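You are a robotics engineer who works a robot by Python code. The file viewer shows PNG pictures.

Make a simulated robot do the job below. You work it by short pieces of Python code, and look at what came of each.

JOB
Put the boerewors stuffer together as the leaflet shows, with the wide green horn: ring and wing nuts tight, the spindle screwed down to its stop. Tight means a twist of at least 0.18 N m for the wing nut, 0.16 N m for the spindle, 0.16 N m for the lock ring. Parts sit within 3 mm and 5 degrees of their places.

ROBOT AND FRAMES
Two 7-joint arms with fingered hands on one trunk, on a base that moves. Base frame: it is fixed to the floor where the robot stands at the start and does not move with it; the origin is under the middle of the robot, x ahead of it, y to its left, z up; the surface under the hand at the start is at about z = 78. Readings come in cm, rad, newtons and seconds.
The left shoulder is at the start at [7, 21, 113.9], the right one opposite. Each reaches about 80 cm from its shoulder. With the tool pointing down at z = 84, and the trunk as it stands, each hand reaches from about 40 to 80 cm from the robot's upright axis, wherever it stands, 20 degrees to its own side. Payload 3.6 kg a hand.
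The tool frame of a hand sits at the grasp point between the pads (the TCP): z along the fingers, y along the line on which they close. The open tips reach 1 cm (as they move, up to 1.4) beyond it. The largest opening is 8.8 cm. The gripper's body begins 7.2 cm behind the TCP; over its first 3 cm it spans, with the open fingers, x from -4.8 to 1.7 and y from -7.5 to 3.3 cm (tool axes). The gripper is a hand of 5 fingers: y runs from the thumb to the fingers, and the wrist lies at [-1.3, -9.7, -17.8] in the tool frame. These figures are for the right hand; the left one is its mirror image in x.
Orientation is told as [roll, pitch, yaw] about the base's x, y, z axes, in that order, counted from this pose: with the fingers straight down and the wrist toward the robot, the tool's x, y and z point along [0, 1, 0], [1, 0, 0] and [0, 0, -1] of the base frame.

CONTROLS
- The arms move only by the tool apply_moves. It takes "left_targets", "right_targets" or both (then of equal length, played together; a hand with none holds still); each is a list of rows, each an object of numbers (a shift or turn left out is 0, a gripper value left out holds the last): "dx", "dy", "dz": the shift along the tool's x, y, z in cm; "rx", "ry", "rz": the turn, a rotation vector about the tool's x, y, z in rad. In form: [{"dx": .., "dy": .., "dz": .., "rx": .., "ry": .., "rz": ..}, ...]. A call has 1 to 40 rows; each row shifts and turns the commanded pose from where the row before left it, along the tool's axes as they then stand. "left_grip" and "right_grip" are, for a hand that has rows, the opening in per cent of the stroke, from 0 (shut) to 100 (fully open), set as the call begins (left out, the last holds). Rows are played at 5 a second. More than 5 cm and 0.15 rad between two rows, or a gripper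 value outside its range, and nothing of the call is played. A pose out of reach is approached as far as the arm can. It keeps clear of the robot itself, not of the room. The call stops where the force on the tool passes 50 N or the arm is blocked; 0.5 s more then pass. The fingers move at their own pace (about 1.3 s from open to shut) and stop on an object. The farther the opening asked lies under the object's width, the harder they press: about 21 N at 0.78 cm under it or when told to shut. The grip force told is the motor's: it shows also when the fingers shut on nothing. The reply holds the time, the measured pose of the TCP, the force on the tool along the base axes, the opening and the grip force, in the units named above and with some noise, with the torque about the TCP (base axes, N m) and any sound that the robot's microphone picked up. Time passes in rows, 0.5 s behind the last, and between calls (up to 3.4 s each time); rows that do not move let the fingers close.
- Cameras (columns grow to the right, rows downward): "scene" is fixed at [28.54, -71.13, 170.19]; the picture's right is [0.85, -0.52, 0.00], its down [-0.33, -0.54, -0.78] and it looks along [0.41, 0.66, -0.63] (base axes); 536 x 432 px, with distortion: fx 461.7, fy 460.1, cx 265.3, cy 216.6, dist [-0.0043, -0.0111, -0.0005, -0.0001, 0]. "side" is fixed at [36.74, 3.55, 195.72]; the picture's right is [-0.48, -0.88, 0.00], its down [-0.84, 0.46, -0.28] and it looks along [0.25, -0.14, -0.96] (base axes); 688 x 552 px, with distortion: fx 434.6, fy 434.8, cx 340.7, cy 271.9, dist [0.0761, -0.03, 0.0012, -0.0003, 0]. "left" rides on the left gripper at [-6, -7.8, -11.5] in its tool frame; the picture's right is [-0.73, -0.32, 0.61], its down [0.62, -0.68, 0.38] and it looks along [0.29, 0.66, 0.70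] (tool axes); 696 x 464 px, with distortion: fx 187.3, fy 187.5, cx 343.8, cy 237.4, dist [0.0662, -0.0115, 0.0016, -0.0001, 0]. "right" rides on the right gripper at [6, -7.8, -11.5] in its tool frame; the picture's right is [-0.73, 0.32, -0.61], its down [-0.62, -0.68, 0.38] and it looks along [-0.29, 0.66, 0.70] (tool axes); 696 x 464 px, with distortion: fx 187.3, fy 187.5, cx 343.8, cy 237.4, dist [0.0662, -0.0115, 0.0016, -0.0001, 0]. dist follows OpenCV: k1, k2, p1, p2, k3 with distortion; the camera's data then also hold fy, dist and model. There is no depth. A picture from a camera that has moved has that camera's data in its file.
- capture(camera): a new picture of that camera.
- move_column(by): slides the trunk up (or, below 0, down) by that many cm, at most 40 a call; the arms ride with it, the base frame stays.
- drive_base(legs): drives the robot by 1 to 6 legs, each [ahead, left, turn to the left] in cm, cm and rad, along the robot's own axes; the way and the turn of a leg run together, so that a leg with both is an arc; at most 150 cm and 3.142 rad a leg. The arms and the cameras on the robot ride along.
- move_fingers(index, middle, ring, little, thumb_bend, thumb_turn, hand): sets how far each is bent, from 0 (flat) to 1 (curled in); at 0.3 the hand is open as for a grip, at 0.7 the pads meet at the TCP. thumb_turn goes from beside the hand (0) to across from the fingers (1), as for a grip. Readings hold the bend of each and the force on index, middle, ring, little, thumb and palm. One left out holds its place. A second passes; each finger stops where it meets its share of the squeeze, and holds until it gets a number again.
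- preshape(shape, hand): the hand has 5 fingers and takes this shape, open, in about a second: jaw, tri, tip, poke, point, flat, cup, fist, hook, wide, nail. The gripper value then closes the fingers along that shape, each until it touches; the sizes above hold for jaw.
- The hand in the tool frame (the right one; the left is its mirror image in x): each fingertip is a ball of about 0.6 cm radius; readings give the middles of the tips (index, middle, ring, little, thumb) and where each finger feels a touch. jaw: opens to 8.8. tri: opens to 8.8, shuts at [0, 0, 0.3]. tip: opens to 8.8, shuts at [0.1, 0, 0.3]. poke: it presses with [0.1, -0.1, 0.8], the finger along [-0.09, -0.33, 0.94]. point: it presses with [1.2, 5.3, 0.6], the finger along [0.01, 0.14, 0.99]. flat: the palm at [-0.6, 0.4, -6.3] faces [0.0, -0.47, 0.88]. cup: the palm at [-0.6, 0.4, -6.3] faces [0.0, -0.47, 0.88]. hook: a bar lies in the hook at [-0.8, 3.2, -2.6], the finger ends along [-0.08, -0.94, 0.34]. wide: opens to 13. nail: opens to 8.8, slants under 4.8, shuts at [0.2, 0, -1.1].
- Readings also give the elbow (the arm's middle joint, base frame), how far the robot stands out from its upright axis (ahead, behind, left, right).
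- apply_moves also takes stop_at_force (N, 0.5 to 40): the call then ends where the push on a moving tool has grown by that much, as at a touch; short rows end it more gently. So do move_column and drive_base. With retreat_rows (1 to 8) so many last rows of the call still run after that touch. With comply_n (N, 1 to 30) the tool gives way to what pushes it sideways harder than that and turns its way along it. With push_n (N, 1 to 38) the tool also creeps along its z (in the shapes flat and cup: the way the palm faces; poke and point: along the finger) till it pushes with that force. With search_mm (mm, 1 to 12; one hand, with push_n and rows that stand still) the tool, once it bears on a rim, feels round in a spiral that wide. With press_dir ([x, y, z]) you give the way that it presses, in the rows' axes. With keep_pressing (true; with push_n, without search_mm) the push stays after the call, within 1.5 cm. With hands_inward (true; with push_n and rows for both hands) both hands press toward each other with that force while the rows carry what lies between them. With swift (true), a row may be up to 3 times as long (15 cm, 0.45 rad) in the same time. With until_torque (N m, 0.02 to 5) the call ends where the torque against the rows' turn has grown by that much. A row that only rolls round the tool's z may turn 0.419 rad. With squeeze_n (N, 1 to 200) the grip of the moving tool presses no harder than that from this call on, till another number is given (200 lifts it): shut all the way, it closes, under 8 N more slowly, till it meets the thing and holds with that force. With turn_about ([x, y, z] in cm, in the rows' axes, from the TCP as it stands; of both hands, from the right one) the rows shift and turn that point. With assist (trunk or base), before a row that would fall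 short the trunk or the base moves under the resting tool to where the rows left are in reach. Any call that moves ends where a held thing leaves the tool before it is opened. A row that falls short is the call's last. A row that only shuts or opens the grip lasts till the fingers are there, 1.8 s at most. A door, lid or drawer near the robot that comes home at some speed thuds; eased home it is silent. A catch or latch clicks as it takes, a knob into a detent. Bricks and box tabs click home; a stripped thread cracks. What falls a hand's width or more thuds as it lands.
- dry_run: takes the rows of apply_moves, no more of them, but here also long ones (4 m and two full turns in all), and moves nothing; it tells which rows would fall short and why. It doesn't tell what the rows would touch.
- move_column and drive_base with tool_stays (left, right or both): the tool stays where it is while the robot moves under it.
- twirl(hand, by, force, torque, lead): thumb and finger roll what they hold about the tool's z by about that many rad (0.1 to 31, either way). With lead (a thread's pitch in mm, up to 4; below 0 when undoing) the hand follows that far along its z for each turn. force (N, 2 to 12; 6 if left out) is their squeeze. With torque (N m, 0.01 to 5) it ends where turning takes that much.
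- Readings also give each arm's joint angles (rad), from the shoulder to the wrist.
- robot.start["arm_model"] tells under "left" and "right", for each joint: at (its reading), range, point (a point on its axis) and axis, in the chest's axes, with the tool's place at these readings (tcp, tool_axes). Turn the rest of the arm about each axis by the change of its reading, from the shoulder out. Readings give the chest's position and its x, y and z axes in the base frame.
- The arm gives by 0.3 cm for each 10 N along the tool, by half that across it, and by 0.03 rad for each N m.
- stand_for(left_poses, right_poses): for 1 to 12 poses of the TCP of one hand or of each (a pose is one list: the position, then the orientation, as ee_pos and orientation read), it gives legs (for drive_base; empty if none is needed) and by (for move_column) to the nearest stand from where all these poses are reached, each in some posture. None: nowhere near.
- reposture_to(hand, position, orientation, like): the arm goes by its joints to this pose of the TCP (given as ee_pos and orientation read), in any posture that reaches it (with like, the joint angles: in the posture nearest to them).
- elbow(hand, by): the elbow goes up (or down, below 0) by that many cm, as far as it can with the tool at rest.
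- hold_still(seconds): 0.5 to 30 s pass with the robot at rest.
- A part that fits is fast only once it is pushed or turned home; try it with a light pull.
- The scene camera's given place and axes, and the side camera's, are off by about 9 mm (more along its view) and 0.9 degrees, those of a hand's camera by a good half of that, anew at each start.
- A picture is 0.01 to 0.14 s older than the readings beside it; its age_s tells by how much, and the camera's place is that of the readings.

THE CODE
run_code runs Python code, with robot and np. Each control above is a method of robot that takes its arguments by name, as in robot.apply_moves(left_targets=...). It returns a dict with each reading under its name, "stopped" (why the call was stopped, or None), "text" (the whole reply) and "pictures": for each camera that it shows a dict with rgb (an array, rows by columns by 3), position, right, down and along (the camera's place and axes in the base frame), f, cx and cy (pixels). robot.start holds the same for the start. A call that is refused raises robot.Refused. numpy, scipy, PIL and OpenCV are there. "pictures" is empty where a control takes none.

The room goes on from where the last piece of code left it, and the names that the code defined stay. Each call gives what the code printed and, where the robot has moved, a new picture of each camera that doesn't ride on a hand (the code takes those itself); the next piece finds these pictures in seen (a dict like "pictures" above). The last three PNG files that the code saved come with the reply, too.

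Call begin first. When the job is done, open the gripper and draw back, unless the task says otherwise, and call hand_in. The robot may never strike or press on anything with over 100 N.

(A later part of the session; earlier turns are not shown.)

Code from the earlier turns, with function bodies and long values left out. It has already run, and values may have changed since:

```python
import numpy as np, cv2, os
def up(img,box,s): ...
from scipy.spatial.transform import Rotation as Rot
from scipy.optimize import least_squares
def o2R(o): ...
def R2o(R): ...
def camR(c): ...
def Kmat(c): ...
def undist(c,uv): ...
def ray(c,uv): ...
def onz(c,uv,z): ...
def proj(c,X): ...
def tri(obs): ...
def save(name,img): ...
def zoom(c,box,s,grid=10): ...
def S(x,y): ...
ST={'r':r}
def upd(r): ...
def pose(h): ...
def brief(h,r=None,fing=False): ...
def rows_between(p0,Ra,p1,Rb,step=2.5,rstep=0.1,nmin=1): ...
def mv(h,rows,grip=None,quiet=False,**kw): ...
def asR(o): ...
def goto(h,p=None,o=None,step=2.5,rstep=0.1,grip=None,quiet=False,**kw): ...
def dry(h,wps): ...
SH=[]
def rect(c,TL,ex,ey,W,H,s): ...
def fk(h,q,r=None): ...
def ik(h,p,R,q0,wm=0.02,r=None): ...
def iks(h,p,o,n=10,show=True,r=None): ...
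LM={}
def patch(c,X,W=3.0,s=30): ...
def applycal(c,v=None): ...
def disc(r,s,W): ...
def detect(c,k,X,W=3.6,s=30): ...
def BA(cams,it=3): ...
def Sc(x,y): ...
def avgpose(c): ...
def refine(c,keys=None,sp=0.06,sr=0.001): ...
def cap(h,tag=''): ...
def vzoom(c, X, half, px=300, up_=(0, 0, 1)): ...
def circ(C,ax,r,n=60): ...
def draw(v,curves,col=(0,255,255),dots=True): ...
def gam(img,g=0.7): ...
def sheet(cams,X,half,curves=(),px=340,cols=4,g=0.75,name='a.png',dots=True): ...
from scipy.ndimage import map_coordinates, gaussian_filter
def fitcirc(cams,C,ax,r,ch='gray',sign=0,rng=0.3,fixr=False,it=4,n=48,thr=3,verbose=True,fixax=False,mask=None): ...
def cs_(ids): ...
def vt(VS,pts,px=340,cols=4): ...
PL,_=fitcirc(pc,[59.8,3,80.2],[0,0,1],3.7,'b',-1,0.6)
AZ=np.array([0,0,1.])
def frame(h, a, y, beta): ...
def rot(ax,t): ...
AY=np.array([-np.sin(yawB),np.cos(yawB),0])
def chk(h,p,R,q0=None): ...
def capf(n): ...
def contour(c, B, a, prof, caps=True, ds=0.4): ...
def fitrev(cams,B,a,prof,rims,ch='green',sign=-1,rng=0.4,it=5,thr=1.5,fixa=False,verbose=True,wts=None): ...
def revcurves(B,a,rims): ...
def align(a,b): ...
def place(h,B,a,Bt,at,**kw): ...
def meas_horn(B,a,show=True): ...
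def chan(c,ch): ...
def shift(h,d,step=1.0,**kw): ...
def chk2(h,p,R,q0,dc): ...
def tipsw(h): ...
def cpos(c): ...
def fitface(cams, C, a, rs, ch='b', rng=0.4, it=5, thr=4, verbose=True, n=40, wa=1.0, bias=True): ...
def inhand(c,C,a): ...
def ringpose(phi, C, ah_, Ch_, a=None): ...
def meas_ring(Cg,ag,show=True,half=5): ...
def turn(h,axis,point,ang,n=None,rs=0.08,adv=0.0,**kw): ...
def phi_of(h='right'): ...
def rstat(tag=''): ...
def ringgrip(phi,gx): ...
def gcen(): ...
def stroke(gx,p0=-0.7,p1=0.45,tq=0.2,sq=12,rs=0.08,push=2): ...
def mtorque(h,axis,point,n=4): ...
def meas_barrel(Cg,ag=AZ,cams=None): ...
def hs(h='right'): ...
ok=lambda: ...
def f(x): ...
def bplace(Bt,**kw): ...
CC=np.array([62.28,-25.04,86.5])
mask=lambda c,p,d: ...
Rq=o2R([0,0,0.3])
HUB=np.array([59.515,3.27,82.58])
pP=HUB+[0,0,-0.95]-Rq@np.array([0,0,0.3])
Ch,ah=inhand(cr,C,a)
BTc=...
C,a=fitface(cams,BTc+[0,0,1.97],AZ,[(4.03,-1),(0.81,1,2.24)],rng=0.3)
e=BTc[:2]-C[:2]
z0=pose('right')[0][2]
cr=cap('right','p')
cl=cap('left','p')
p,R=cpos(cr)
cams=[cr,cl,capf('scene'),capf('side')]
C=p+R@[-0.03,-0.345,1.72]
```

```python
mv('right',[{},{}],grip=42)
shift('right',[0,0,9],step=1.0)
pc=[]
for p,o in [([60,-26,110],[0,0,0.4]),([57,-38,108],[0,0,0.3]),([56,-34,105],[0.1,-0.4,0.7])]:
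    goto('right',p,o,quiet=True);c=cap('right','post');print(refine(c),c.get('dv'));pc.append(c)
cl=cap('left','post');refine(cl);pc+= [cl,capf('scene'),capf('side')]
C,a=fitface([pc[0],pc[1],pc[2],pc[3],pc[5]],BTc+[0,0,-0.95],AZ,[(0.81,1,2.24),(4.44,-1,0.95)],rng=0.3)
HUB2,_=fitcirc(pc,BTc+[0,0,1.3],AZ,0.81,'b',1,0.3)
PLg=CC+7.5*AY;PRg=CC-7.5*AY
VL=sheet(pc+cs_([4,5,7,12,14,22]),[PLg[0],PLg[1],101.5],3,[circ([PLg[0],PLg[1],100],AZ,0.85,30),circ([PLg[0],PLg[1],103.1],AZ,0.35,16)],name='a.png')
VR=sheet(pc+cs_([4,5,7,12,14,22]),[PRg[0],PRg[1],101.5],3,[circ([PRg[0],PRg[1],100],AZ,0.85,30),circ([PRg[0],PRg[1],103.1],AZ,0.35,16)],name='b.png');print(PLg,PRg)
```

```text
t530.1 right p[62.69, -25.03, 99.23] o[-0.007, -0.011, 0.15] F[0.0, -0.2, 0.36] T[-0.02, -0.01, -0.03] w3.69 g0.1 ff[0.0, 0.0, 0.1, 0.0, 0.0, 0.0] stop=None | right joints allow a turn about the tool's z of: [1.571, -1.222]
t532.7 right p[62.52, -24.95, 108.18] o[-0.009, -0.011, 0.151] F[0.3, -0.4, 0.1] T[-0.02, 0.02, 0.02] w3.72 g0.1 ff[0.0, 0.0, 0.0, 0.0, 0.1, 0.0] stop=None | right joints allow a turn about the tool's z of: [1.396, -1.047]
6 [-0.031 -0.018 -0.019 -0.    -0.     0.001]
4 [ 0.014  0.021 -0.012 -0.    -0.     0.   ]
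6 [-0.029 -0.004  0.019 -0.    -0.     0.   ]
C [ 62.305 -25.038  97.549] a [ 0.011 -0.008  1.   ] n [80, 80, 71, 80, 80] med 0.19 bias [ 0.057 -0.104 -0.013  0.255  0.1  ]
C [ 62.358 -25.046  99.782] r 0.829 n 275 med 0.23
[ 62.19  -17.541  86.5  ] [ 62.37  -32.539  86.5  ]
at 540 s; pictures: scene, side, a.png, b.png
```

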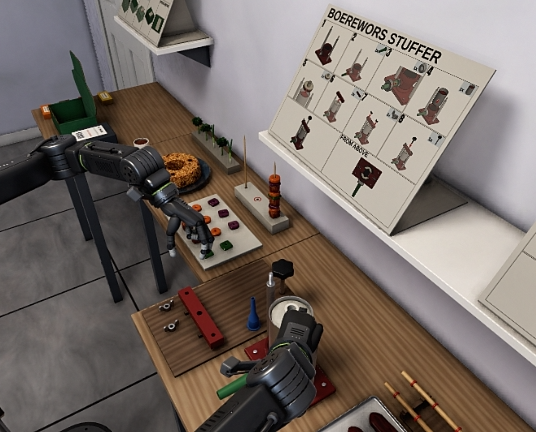

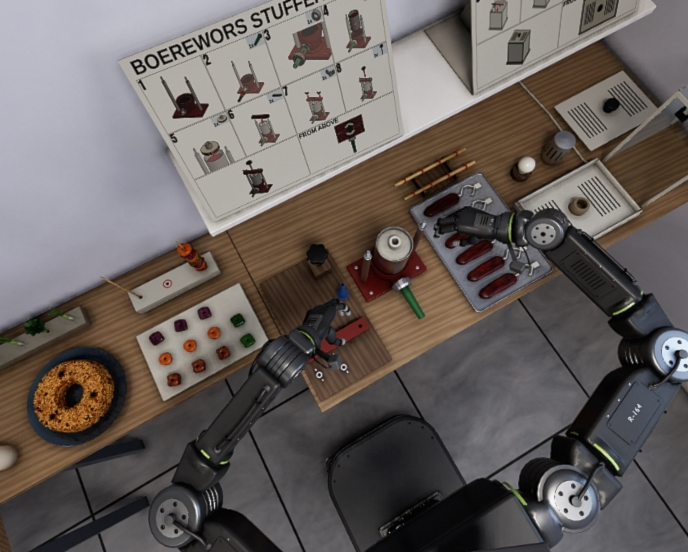

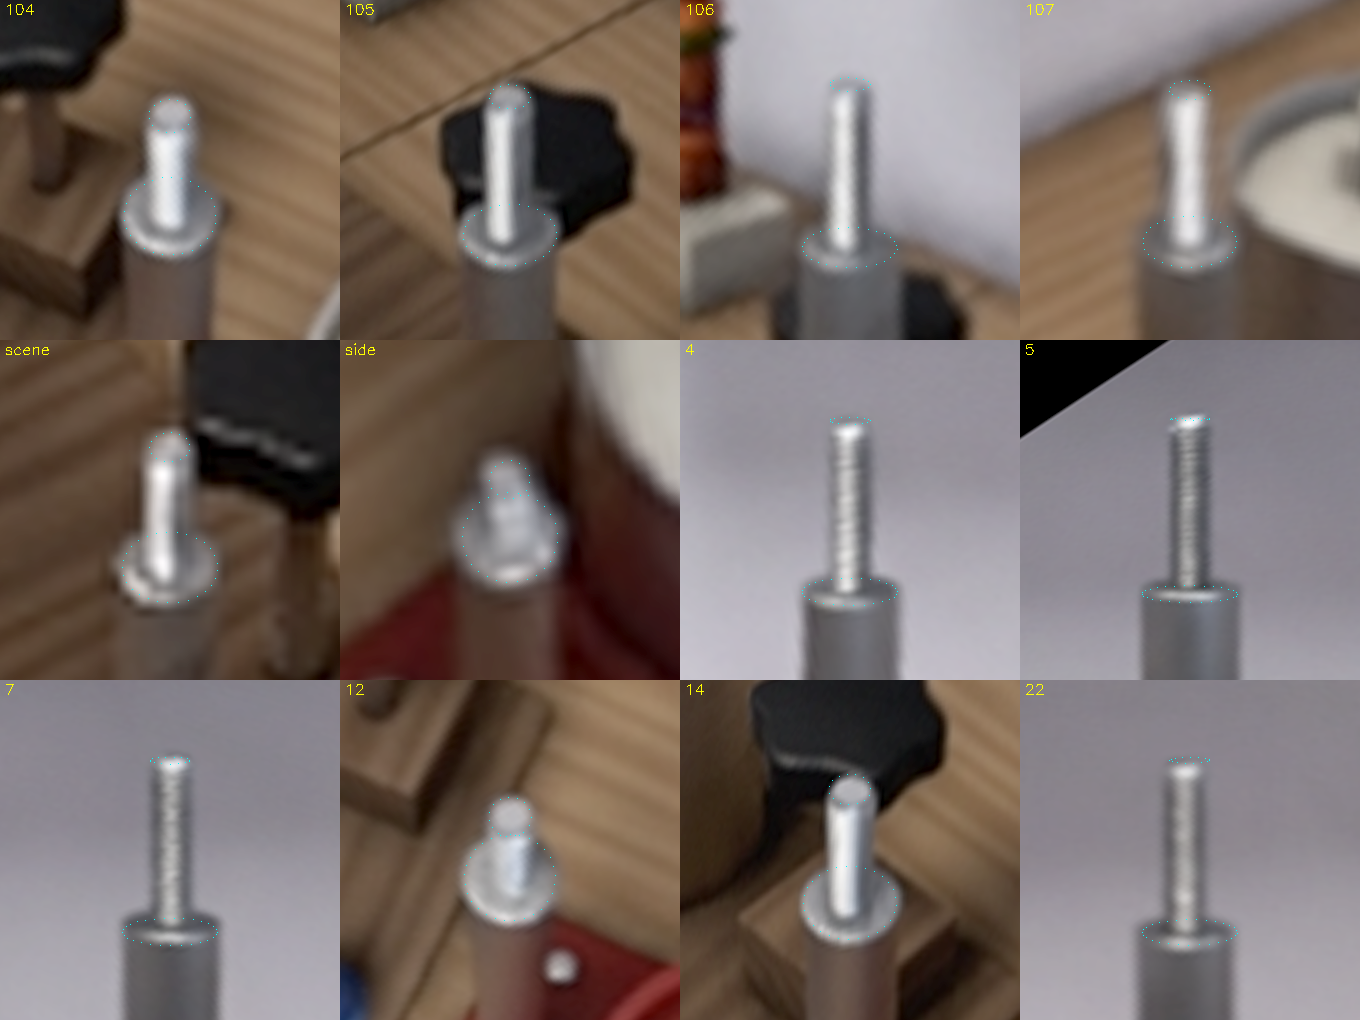

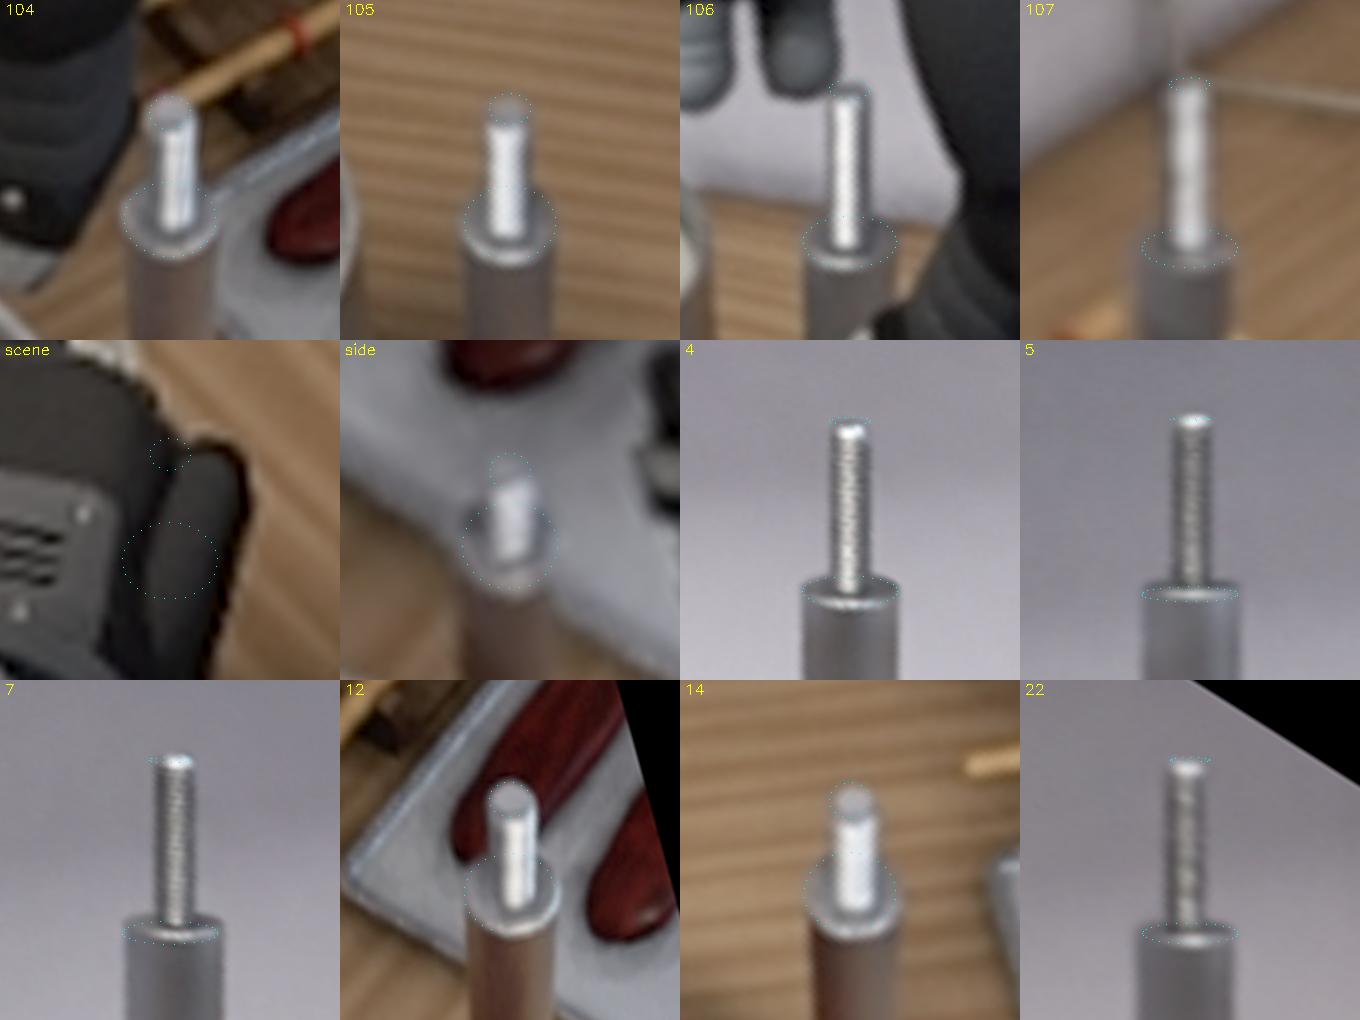

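```python
PL_=np.array([62.19,-17.54,100.0]);PR_=np.array([62.36,-32.55,100.0])
goto('left',[48,22,102],[-0.4,0,-0.4])
upd(robot.preshape(shape='jaw',hand='right'))
bd=LM['h1']-LM['h3'];bd/=np.linalg.norm(bd);yawbar=np.arctan2(-bd[0],bd[1]);print(yawbar)
Rbar=o2R([0,0,yawbar]);BC_=LM['h2'].copy()
pBar=BC_+[0,0,-0.85]-Rbar@np.array([-0.3,0,0.3])
goto('right',[50,-25,108],[0,0,0.2],grip=58)
goto('right',[51,-4,96],Rbar)
goto('right',pBar+[0,0,4],Rbar);brief('right',fing=True)
cr=cap('right','bar');cl=cap('left','bar');print(refine(cr),refine(cl),cpos(cr)[0],pBar)
def barcurves(C,R,L=9.1,W=1.6,H=1.6):
    # R columns: along, across, up
    out=[]
    for z in(0,-H):
        cs=[C+R@[sx*L,sy*W,z] for sx,sy in[(1,1),(1,-1),(-1,-1),(-1,1),(1,1)]]
        for a_,b_ in zip(cs[:-1],cs[1:]): out.append(np.linspace(a_,b_,int(np.linalg.norm(b_-a_)*3)+2))
    out+=[circ(C+R@[s*7.5,0,0],R[:,2],0.45,20) for s in(1,-1)]+[circ(C,R[:,2],0.62,24)]
    return out
RB0=np.array([bd,np.cross(AZ,bd),AZ]).T
sheet([cr,SH[5],SH[17],SH[6],SH[15],SH[16]],LM['h3']+[0,1,-1],4,barcurves(BC_,RB0),px=450,cols=3,g=0.6);
sheet([cr,cl],BC_,11,barcurves(BC_,RB0)+[circ(t,AZ,0.6,16) for t in tipsw('right')],px=650,cols=2,g=0.6,name='b.png');
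```

```text
t542.3 left p[48.1, 22.06, 102.01] o[-0.398, -0.005, -0.401] F[0.7, 1.3, -0.2] T[0.0, -0.01, 0.03] w4.7 g0.0 ff[0.1, 0.0, 0.0, 0.0, 0.1, 0.0] stop=None | left joints allow a turn about the tool's z of: [1.222, -1.92]
0.009310538886216689
t545.9 right p[50.1, -25.19, 107.98] o[-0.001, -0.002, 0.202] F[1.2, 0.1, -0.5] T[0.02, 0.0, 0.02] w5.13 g0.0 ff[0.0, 0.0, 0.1, 0.0, 0.0, 0.1] stop=None | right joints allow a turn about the tool's z of: [1.396, -1.396]
t549.1 right p[50.92, -4.08, 95.86] o[-0.004, 0.008, 0.011] F[-0.1, -0.2, 0.1] T[-0.04, 0.02, -0.01] w5.13 g0.1 ff[0.1, 0.1, 0.0, 0.1, 0.1, 0.0] stop=None | right joints allow a turn about the tool's z of: [1.571, -2.443]
t550.5 right p[51.23, -2.02, 85.41] o[-0.002, 0.0, 0.009] F[-0.2, 0.5, -0.1] T[0.04, -0.02, -0.02] w5.13 g0.0 ff[0.0, 0.1, 0.0, 0.0, 0.0, 0.1] stop=None | right joints allow a turn about the tool's z of: [1.571, -0.873]
t550.5 right p[51.23, -2.02, 85.41] o[-0.002, 0.0, 0.009] F[-0.2, 0.5, -0.1] T[0.04, -0.02, -0.02] w5.13 g0.0 ff[0.0, 0.1, 0.0, 0.0, 0.0, 0.1] stop=None | right joints allow a turn about the tool's z of: [1.571, -0.873]
   tips[[0.51, 3.11, 0.33], [-0.88, 3.21, 0.34], [-2.3, 3.18, 0.02], [-3.49, 3.04, -0.85], [0.02, -3.21, 0.29]] bend[0.47, 0.47, 0.47, 0.47, 0.47, 1.0] q[1.696, 0.349, -2.084, 1.88, 0.82, -1.15, 1.826] elbow[36.78, -29.24, 117.08]
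5 4 [51.208 -2.111 85.427] [51.066 -2.331 81.42 ]
at 552 s; pictures: scene, side, a.png, b.png
```

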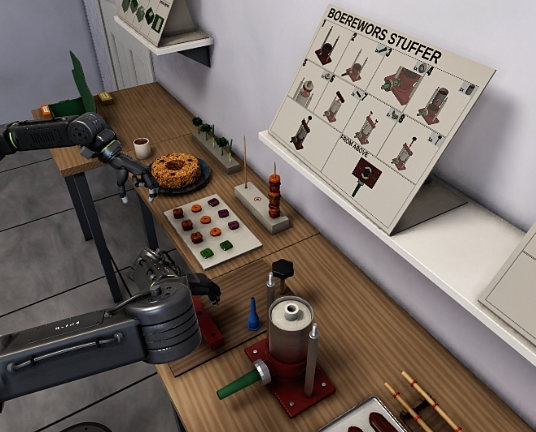

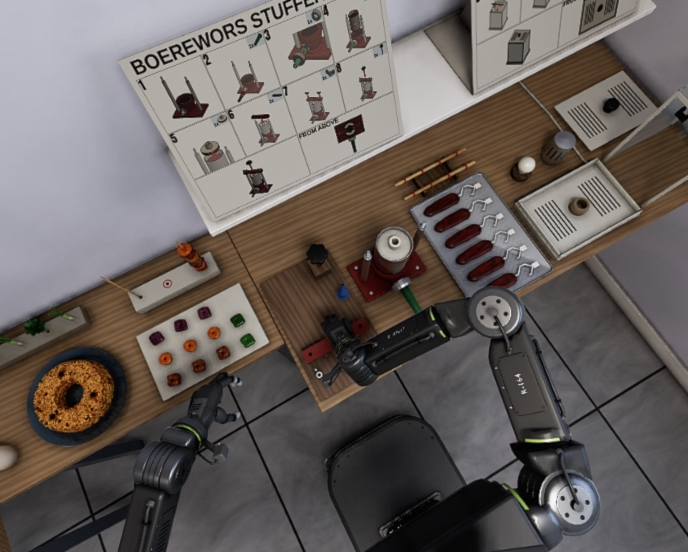

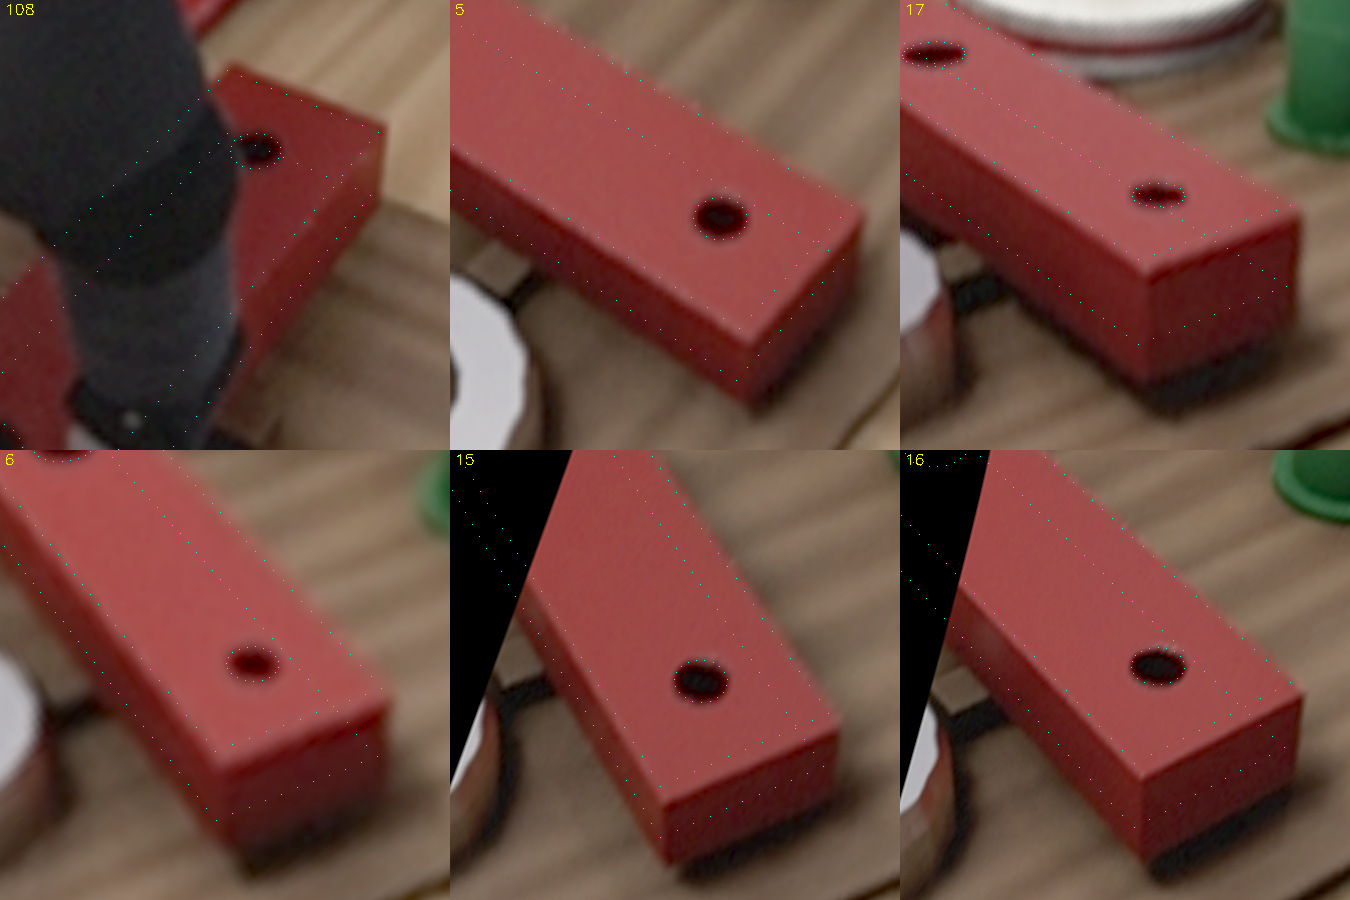

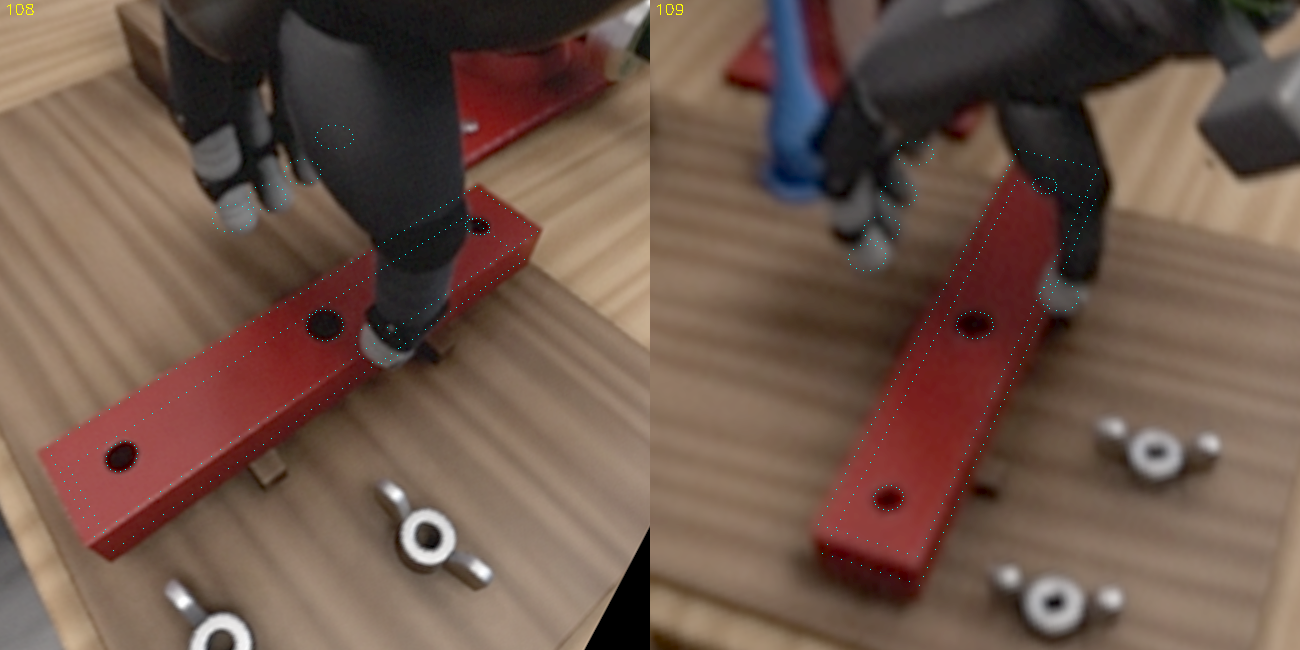

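```python
pBar=BC_+[0,0,-0.95]-Rbar@np.array([-0.3,0,0.3])
r=goto('right',pBar,Rbar,step=0.5,stop_at_force=3)
if np.linalg.norm(pose('right')[0]-pBar)>0.12: goto('right',pBar,Rbar)
mv('right',[{},{},{}],grip=0,squeeze_n=6,quiet=True)
mv('right',[{},{}],grip=0,squeeze_n=17);hs()
shift('right',[0,0,2],step=0.4)
def blob(c,X,r,W=2.6,s=30):
    q=(X-c['position'])@camR(c)
    if q[2]<3 or np.hypot(q[0],q[1])/q[2]>2.0: return None
    pa=patch(c,X,W,s).astype(np.float32)[...,0];tp=1-disc(r,s,2*r+0.6)
    m=cv2.matchTemplate(pa,tp,cv2.TM_CCOEFF_NORMED);_,sc_,_,(x,y)=cv2.minMaxLoc(m)
    if sc_<0.82 or x in(0,m.shape[1]-1) or y in(0,m.shape[0]-1): return None
    fx=0.5*(m[y,x-1]-m[y,x+1])/(m[y,x-1]-2*m[y,x]+m[y,x+1]);fy=0.5*(m[y-1,x]-m[y+1,x])/(m[y-1,x]-2*m[y,x]+m[y+1,x])
    px=(x+fx+tp.shape[1]//2)/s;py=(y+fy+tp.shape[0]//2)/s
    return proj(c,[X[0]+W/2-py,X[1]+W/2-px,X[2]])[0]
def fitbar(cams,C,R,it=4,L=9.3,W=1.6,H=2.0,holes=True):
    for k in range(it):
        ob=[];ed=[]
        for c in cams:
            if holes:
                for s_,r_ in((7.5,.45),(0,.6),(-7.5,.45)):
                    uv=blob(c,C+R@[s_,0,0],r_)
                    if uv is not None: ob.append((c,np.array([s_,0,0]),uv))
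            # outline against the background, and top edges
            im=chan(c,'red');v=R.T@(c['position']-C);rows=[]
            for sy in(1,-1):
                facing=v[1]*sy>W
                for x in np.arange(-8.8,8.9,0.5): rows.append((np.array([x,sy*W,-H if facing else 0]),np.array([1.,0,0]),np.array([0,sy,0.]),im))
                if facing:
                    for x in np.arange(-8.8,8.9,0.5): rows.append((np.array([x,sy*W,0]),np.array([1.,0,0]),np.array([0,sy,0.]),chan(c,'r') if x==-8.8 else rows[-1][3]))
            for sx in(1,-1):
                facing=v[0]*sx>L
                for y in np.arange(-1.2,1.3,0.4): rows.append((np.array([sx*L,y,-H if facing else 0]),np.array([0,1.,0]),np.array([sx,0,0.]),im))
            E=[]
            for q,tg,out,im_ in rows:
                u0,u1,u2=proj(c,[C+R@q,C+R@(q+0.02*tg),C+R@(q+0.02*out)]);t2=u1-u0;nn=np.array([t2[1],-t2[0]])/np.linalg.norm(t2)
                if nn@(u2-u0)<0: nn=-nn
                Lp=max(2.0,np.linalg.norm(t2)/0.02*(0.35 if k<2 else 0.2));ts=np.linspace(-Lp,Lp,21);uv=u0+ts[:,None]*nn
                if uv.min()<2 or uv[:,0].max()>im_.shape[1]-3 or uv[:,1].max()>im_.shape[0]-3: continue
                pr=map_coordinates(im_,[uv[:,1],uv[:,0]],order=1);g=-np.gradient(gaussian_filter(pr,1.2,mode='nearest'),ts);j=g.argmax()
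                if j<2 or j>18 or g[j]<6: continue
                w=np.clip(g-0.6*g[j],0,None);w[np.abs(np.arange(21)-j)>4]=0;t=(w*ts).sum()/w.sum();E.append(np.r_[q,u0+t*nn,nn])
            if E: ed.append((c,np.array(E)))
        def f(x):
            Cn=C+x[:3];Rn=Rot.from_rotvec(x[3:]).as_matrix()@R
            o=[2.5*(proj(c,Cn+Rn@q)[0]-uv) for c,q,uv in ob]+[0.5*((proj(c,Cn+M[:,:3]@Rn.T)-M[:,3:5])*M[:,5:7]).sum(1) for c,M in ed]
            return np.r_[np.concatenate(o),0.3*x[:3],2*x[3:]]
        s=least_squares(f,np.zeros(6),loss='cauchy',f_scale=0.5);C=C+s.x[:3];R=Rot.from_rotvec(s.x[3:]).as_matrix()@R
    print('bar',C,'along',R[:,0],'up',R[:,2],'holes',[(c['id'],q[0]) for c,q,uv in ob],'res',(s.fun[:2*len(ob)]/2.5).round(2),'edges',[len(M) for c,M in ed],'med %.2f'%np.median(np.abs(s.fun)*2))
    return C,R
print('check at rest');fitbar(cs_([5,7,9,10,12,19,20]),BC_,RB0)
LMall=dict(LM)
for k in ['h1','h2','h3']: LM.pop(k)
cr=cap('right','bar');cl=cap('left','bar');print(refine(cr),refine(cl));brief('right',fing=True);hs()
cams=[cr,cl,capf('scene'),capf('side')]
Cb,Rb_=fitbar(cams,BC_+[0,0,1.85],RB0)
p,R=cpos(cr);Cbh=R.T@(Cb-p);Rbh=R.T@Rb_;print(Cbh,Rbh)
sheet(cams[:2],Cb,11,barcurves(Cb,Rb_,9.3,1.6,2.0),px=650,cols=2,g=0.6,name='b.png');
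```

```text
t553.7 right p[51.06, -2.39, 81.45] o[0.005, -0.002, 0.009] F[0.5, 0.1, -0.7] T[0.02, 0.03, -0.01] w5.13 g0.1 ff[0.0, 0.0, 0.0, 0.1, 0.0, 0.1] stop=None | right joints allow a turn about the tool's z of: [1.571, -1.047]
t554.3 right p[51.09, -2.45, 81.16] o[-0.005, 0.001, 0.008] F[0.4, -0.1, 0.5] T[-0.04, -0.01, -0.01] w5.13 g0.1 ff[0.1, 0.0, 0.0, 0.0, 0.0, 0.1] stop=None | right joints allow a turn about the tool's z of: [1.571, -1.047]
t557.0 right p[51.08, -2.43, 81.15] o[-0.005, 0.001, 0.01] F[-0.36, 0.0, 0.18] T[-0.01, -0.01, 0.04] w2.74 g16.8 ff[9.0, 4.1, 1.9, 0.0, 15.4, 0.0] stop=None | right joints allow a turn about the tool's z of: [1.571, -1.047]
   touch [[0.48, 1.66, 0.33], [-0.97, 1.59, 0.28], [-2.34, 1.52, -0.01], None, [-0.06, -1.76, 0.22]]
t558.6 right p[51.0, -2.43, 83.17] o[-0.005, 0.001, 0.008] F[0.7, -0.3, -3.2] T[0.02, -0.03, -0.03] w2.6 g17.0 ff[8.9, 4.3, 2.2, 0.0, 15.5, 0.0] stop=None | right joints allow a turn about the tool's z of: [1.571, -0.873]
check at rest
bar [51.021 -2.646 82.021] along [-0.013  1.     0.004] up [-0.071 -0.004  0.997] holes [(5, np.float64(7.5)), (5, np.int64(0)), (5, np.float64(-7.5)), (7, np.float64(7.5)), (7, np.int64(0)), (7, np.float64(-7.5)), (9, np.float64(7.5)), (9, np.int64(0)), (9, np.float64(-7.5)), (10, np.float64(7.5)), (10, np.int64(0)), (10, np.float64(-7.5)), (12, np.float64(7.5)), (12, np.int64(0)), (12, np.float64(-7.5)), (19, np.float64(7.5)), (19, np.int64(0)), (19, np.float64(-7.5)), (20, np.float64(7.5)), (20, np.int64(0)), (20, np.float64(-7.5))] res [-1.32 -0.66 -0.37 -0.03 -0.07  0.01 -0.39  0.04 -0.16  0.16 -0.    0.02 -0.11 -0.15 -0.05  0.07 -0.13  0.06 -0.42 -0.03 -0.3   0.12 -0.08  0.03 -0.74 -0.03
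 -0.36  0.11 -0.18  0.16  0.42  0.02  0.47 -0.02  0.2   0.1   0.32 -0.23  0.22 -0.21  0.22 -0.19] edges [109, 115, 122, 86, 120, 121, 122] med 0.58
3 2
t559.6 right p[50.97, -2.41, 83.19] o[-0.005, 0.001, 0.008] F[-0.32, -0.05, -3.55] T[0.07, 0.05, 0.04] w2.59 g17.5 ff[8.8, 4.2, 2.2, 0.0, 15.5, 0.0] stop=None
   tips[[0.45, 1.87, 0.41], [-0.9, 1.94, 0.3], [-2.37, 2.04, -0.02], [-3.53, 2.08, -0.96], [0.03, -2.16, 0.18]] bend[0.57, 0.57, 0.58, 0.59, 0.56, 1.0] q[1.656, 0.335, -2.117, 1.859, 0.771, -1.131, 1.857] elbow[36.69, -29.03, 115.49]
   touch [[0.36, 1.56, 0.42], [-0.92, 1.54, 0.27], [-2.32, 1.58, 0.01], None, [0.03, -1.8, 0.18]]
bar [50.79  -2.574 84.046] along [ 0.011  1.    -0.01 ] up [-0.04   0.011  0.999] holes [(110, np.float64(7.5)), (110, np.int64(0)), (110, np.float64(-7.5)), (111, np.float64(7.5)), (111, np.int64(0)), ('scene', np.float64(-7.5)), ('side', np.float64(7.5)), ('side', np.float64(-7.5))] res [-0.4  -0.02 -0.32  0.16  0.06  0.46  0.74 -0.01  0.76  0.5  -0.04 -0.05 -0.02  0.38  0.03 -0.05] edges [69, 52, 44, 82] med 0.55
[-0.251 -0.241 -0.845] [[ 1.     0.02   0.007]
 [ 0.02  -0.999 -0.041]
 [ 0.005  0.041 -0.999]]
at 560 s; pictures: scene, side, b.png
```

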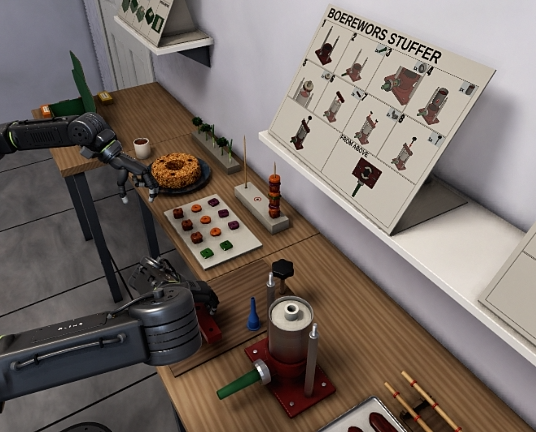

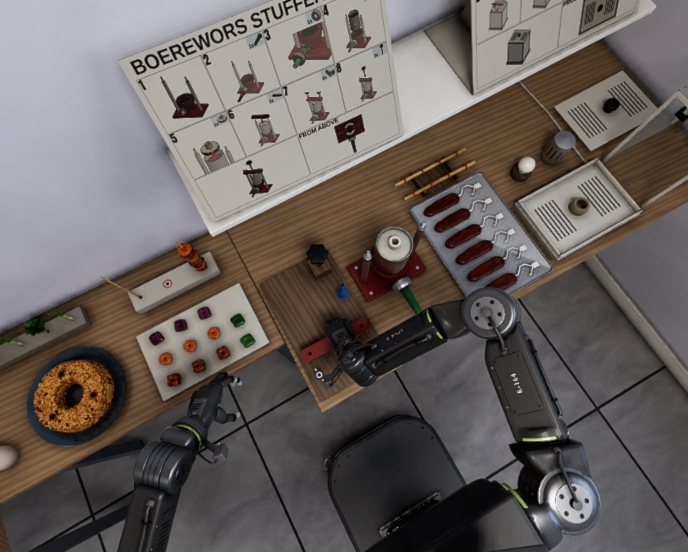

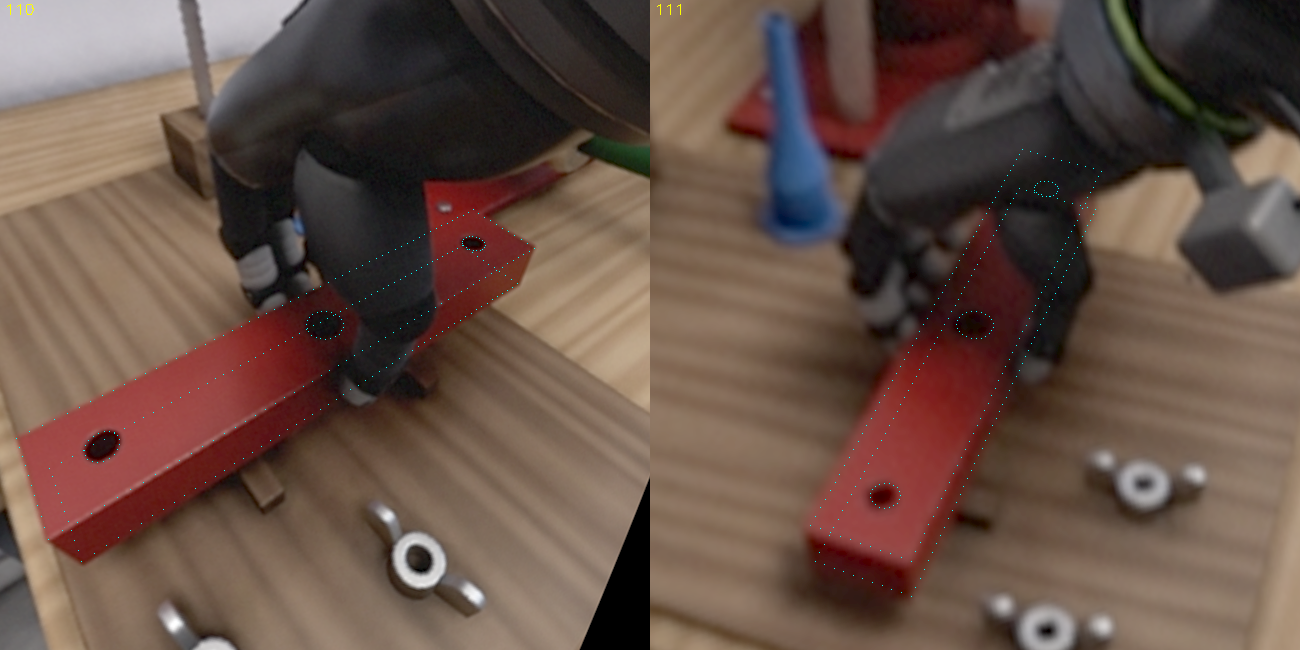

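```python
import io,contextlib
rest=cs_([5,7,9,10,12,19,20,17,16,108,109])
for W,H in [(1.6,2.2),(1.55,2.2),(1.5,2.2),(1.5,2.0),(1.55,2.4)]:
    b=io.StringIO()
    with contextlib.redirect_stdout(b): C_,R_=fitbar(rest,BC_,RB0,W=W,H=H,L=9.3,it=3)
    print(W,H,C_-BC_,R_[:,2],b.getvalue()[-10:].strip())
```

```text
1.6 2.2 [-0.039 -0.012  0.015] [-0.063 -0.004  0.998] med 0.55
1.55 2.2 [-0.027 -0.009 -0.002] [-0.114 -0.003  0.994] med 0.77
1.5 2.2 [-0.016 -0.006 -0.003] [-0.185 -0.002  0.983] med 0.77
1.5 2.0 [-0.018 -0.009  0.006] [-0.208 -0.003  0.978] med 0.80
1.55 2.4 [-0.067 -0.018  0.056] [-0.095 -0.007  0.995] med 0.75
at 560 s; pictures: none, as the robot has not moved
```

```python
for W,H in [(1.65,2.0),(1.7,2.0),(1.7,2.2),(1.75,2.0),(1.7,1.8)]:
    b=io.StringIO()
    with contextlib.redirect_stdout(b): C_,R_=fitbar(rest,BC_,RB0,W=W,H=H,L=9.3,it=3)
    print(W,H,C_-BC_,R_[:,2],b.getvalue()[-10:].strip())
sheet([SH[108],SH[17],SH[16]],LMall['h3']+[0,1,-1],3.5,barcurves(BC_,RB0,9.3,1.7,2.0),px=450,cols=3,g=0.6);
```

```text
1.65 2.0 [-0.021 -0.007 -0.006] [-0.026 -0.002  1.   ] med 0.38
1.7 2.0 [-0.003 -0.001 -0.017] [-0.011 -0.001  1.   ] med 0.20
1.7 2.2 [-0.003 -0.004  0.002] [-0.028 -0.001  1.   ] med 0.23
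1.75 2.0 [ 0.012  0.004 -0.018] [ 0.005 -0.001  1.   ] med 0.36
1.7 1.8 [-0.007 -0.    -0.018] [-0.002 -0.001  1.   ] med 0.22
at 560 s; pictures: a.png
```

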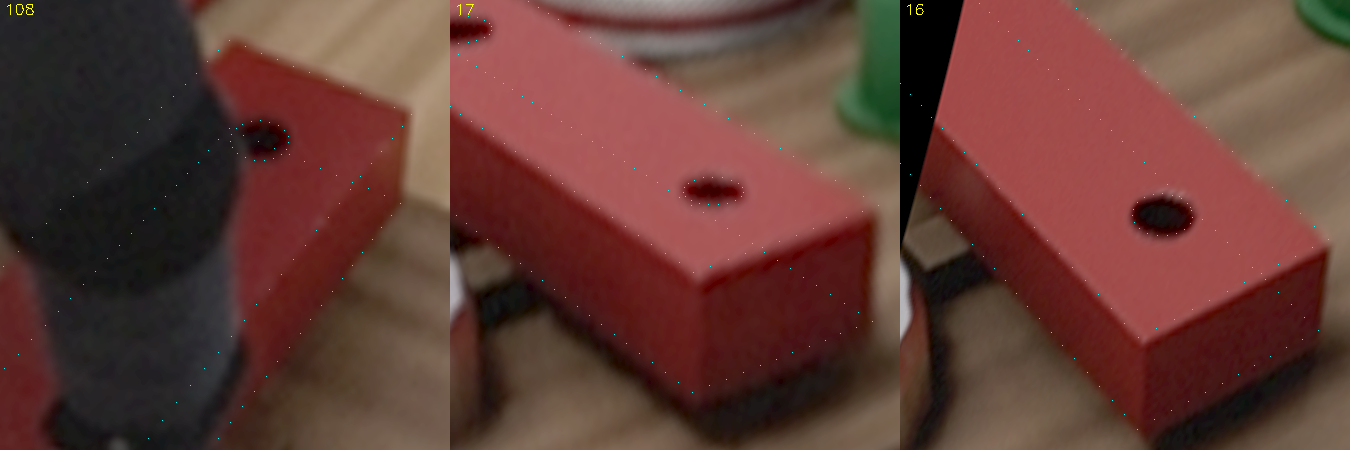

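```python
Cb,Rb_=fitbar(cams,Cb,Rb_,W=1.7);p,R=cpos(cams[0]);Cbh=R.T@(Cb-p);Rbh=R.T@Rb_;print(Cbh,Rbh)
bdT=(PL_-PR_)/np.linalg.norm(PL_-PR_);RBT=np.array([bdT,np.cross(AZ,bdT),AZ]).T;CBT=(PL_+PR_)/2+[0,0,2.0]
def barpose(Ct):
    R=RBT@Rbh.T;return Ct-R@Cbh,R
shift('right',[0,0,12],step=2)
goto('right',*barpose(np.array([51,-14,109])),step=2)
goto('right',*barpose(np.array([53,-25,109])),step=2)
goto('right',*barpose(CBT+[0,0,6.5]),step=1.5)
goto('right',*barpose(CBT+[0,0,3.8]),step=0.8)
goto('left',[54,2,101],[-0.7,-0.2,-0.6])
cr=cap('right','bar');cl=cap('left','bar');print(refine(cr),refine(cl));hs()
cams=[cr,cl,capf('scene'),capf('side')]
Cb,Rb_=fitbar(cams,CBT+[0,0,3.8],RBT,W=1.7)
def barerr(Cb,Rb_):
    for s_,Pp in((7.5,PL_),(-7.5,PR_)): print('  hole bottom - stud tip',Cb+Rb_@[s_,0,-2.0]-(Pp+[0,0,3.1]))
barerr(Cb,Rb_)
studs=lambda:[circ(Pp+[0,0,z],AZ,r,24) for Pp in(PL_,PR_) for z,r in((0,.87),(3.1,.38),(-6,.87))]
sheet(cams,Cb-[0,0,2],11,barcurves(Cb,Rb_,9.3,1.7,2.0)+studs(),px=680,cols=2,g=0.6);
```

```text
bar [50.856 -2.573 83.978] along [ 0.017  1.    -0.019] up [-0.    0.02  1.  ] holes [(110, np.float64(7.5)), (110, np.int64(0)), (110, np.float64(-7.5)), (111, np.float64(7.5)), (111, np.int64(0)), ('scene', np.float64(-7.5)), ('side', np.float64(7.5)), ('side', np.float64(-7.5))] res [-0.06  0.04 -0.57 -0.28  0.02  0.22  0.11  0.11  0.35  0.62  0.03 -0.08 -0.18  0.04 -0.01 -0.11] edges [68, 52, 49, 83] med 0.31
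[-0.25  -0.176 -0.777] [[ 1.     0.027  0.014]
 [ 0.027 -1.    -0.001]
 [ 0.013  0.001 -1.   ]]
t561.2 right p[50.95, -2.33, 95.35] o[-0.005, 0.001, 0.008] F[-0.3, 0.2, -3.4] T[0.02, 0.03, -0.01] w2.6 g16.8 ff[9.0, 4.3, 2.2, 0.1, 15.3, 0.1] stop=None | right joints allow a turn about the tool's z of: [1.396, -2.443]
t564.2 right p[51.1, -13.91, 108.09] o[0.018, 0.0, 0.039] F[0.5, -0.1, -3.3] T[-0.05, 0.0, -0.01] w2.6 g17.4 ff[8.9, 4.4, 2.2, 0.0, 15.3, 0.1] stop=None | right joints allow a turn about the tool's z of: [1.396, -1.92]
t566.0 right p[53.2, -24.82, 108.1] o[0.019, 0.001, 0.038] F[-0.1, 0.4, -4.1] T[0.03, 0.01, -0.02] w2.55 g16.6 ff[9.2, 4.0, 1.9, 0.1, 15.4, 0.0] stop=None | right joints allow a turn about the tool's z of: [1.222, -1.571]
t568.0 right p[62.53, -24.73, 107.93] o[0.012, -0.003, 0.038] F[0.1, -0.4, -4.8] T[0.01, -0.03, 0.02] w2.55 g17.4 ff[9.5, 4.0, 1.8, 0.2, 15.4, 0.0] stop=None | right joints allow a turn about the tool's z of: [1.222, -1.222]
t569.4 right p[62.32, -24.8, 104.95] o[0.006, 0.002, 0.038] F[-0.2, 1.0, -3.7] T[0.0, 0.01, -0.02] w2.54 g17.2 ff[9.3, 4.2, 1.4, 0.2, 15.2, 0.0] stop=None | right joints allow a turn about the tool's z of: [1.222, -1.396]
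t571.8 left p[53.97, 2.01, 100.94] o[-0.702, -0.195, -0.604] F[0.3, 0.2, -0.4] T[0.0, 0.0, 0.0] w4.7 g0.1 ff[0.0, 0.0, 0.1, 0.1, 0.1, 0.1] stop=None | left joints allow a turn about the tool's z of: [1.222, -2.269]
2 2
   touch [[0.37, 1.56, 0.46], [-0.92, 1.56, 0.35], [-2.32, 1.49, 0.01], None, [0.01, -1.83, 0.23]]
bar [ 62.19  -25.042 105.678] along [0. 1. 0.] up [ 0.014 -0.     1.   ] holes [(112, np.float64(7.5)), (112, np.float64(-7.5)), ('scene', np.float64(-7.5)), ('side', np.float64(7.5))] res [-0.89 -0.5   0.1  -0.12 -0.21  0.16  0.09  0.67] edges [80, 84, 38, 66] med 0.34
  hole bottom - stud tip [-0.027 -0.001  0.581]
  hole bottom - stud tip [-0.198  0.009  0.576]
at 573 s; pictures: scene, side, a.png
```

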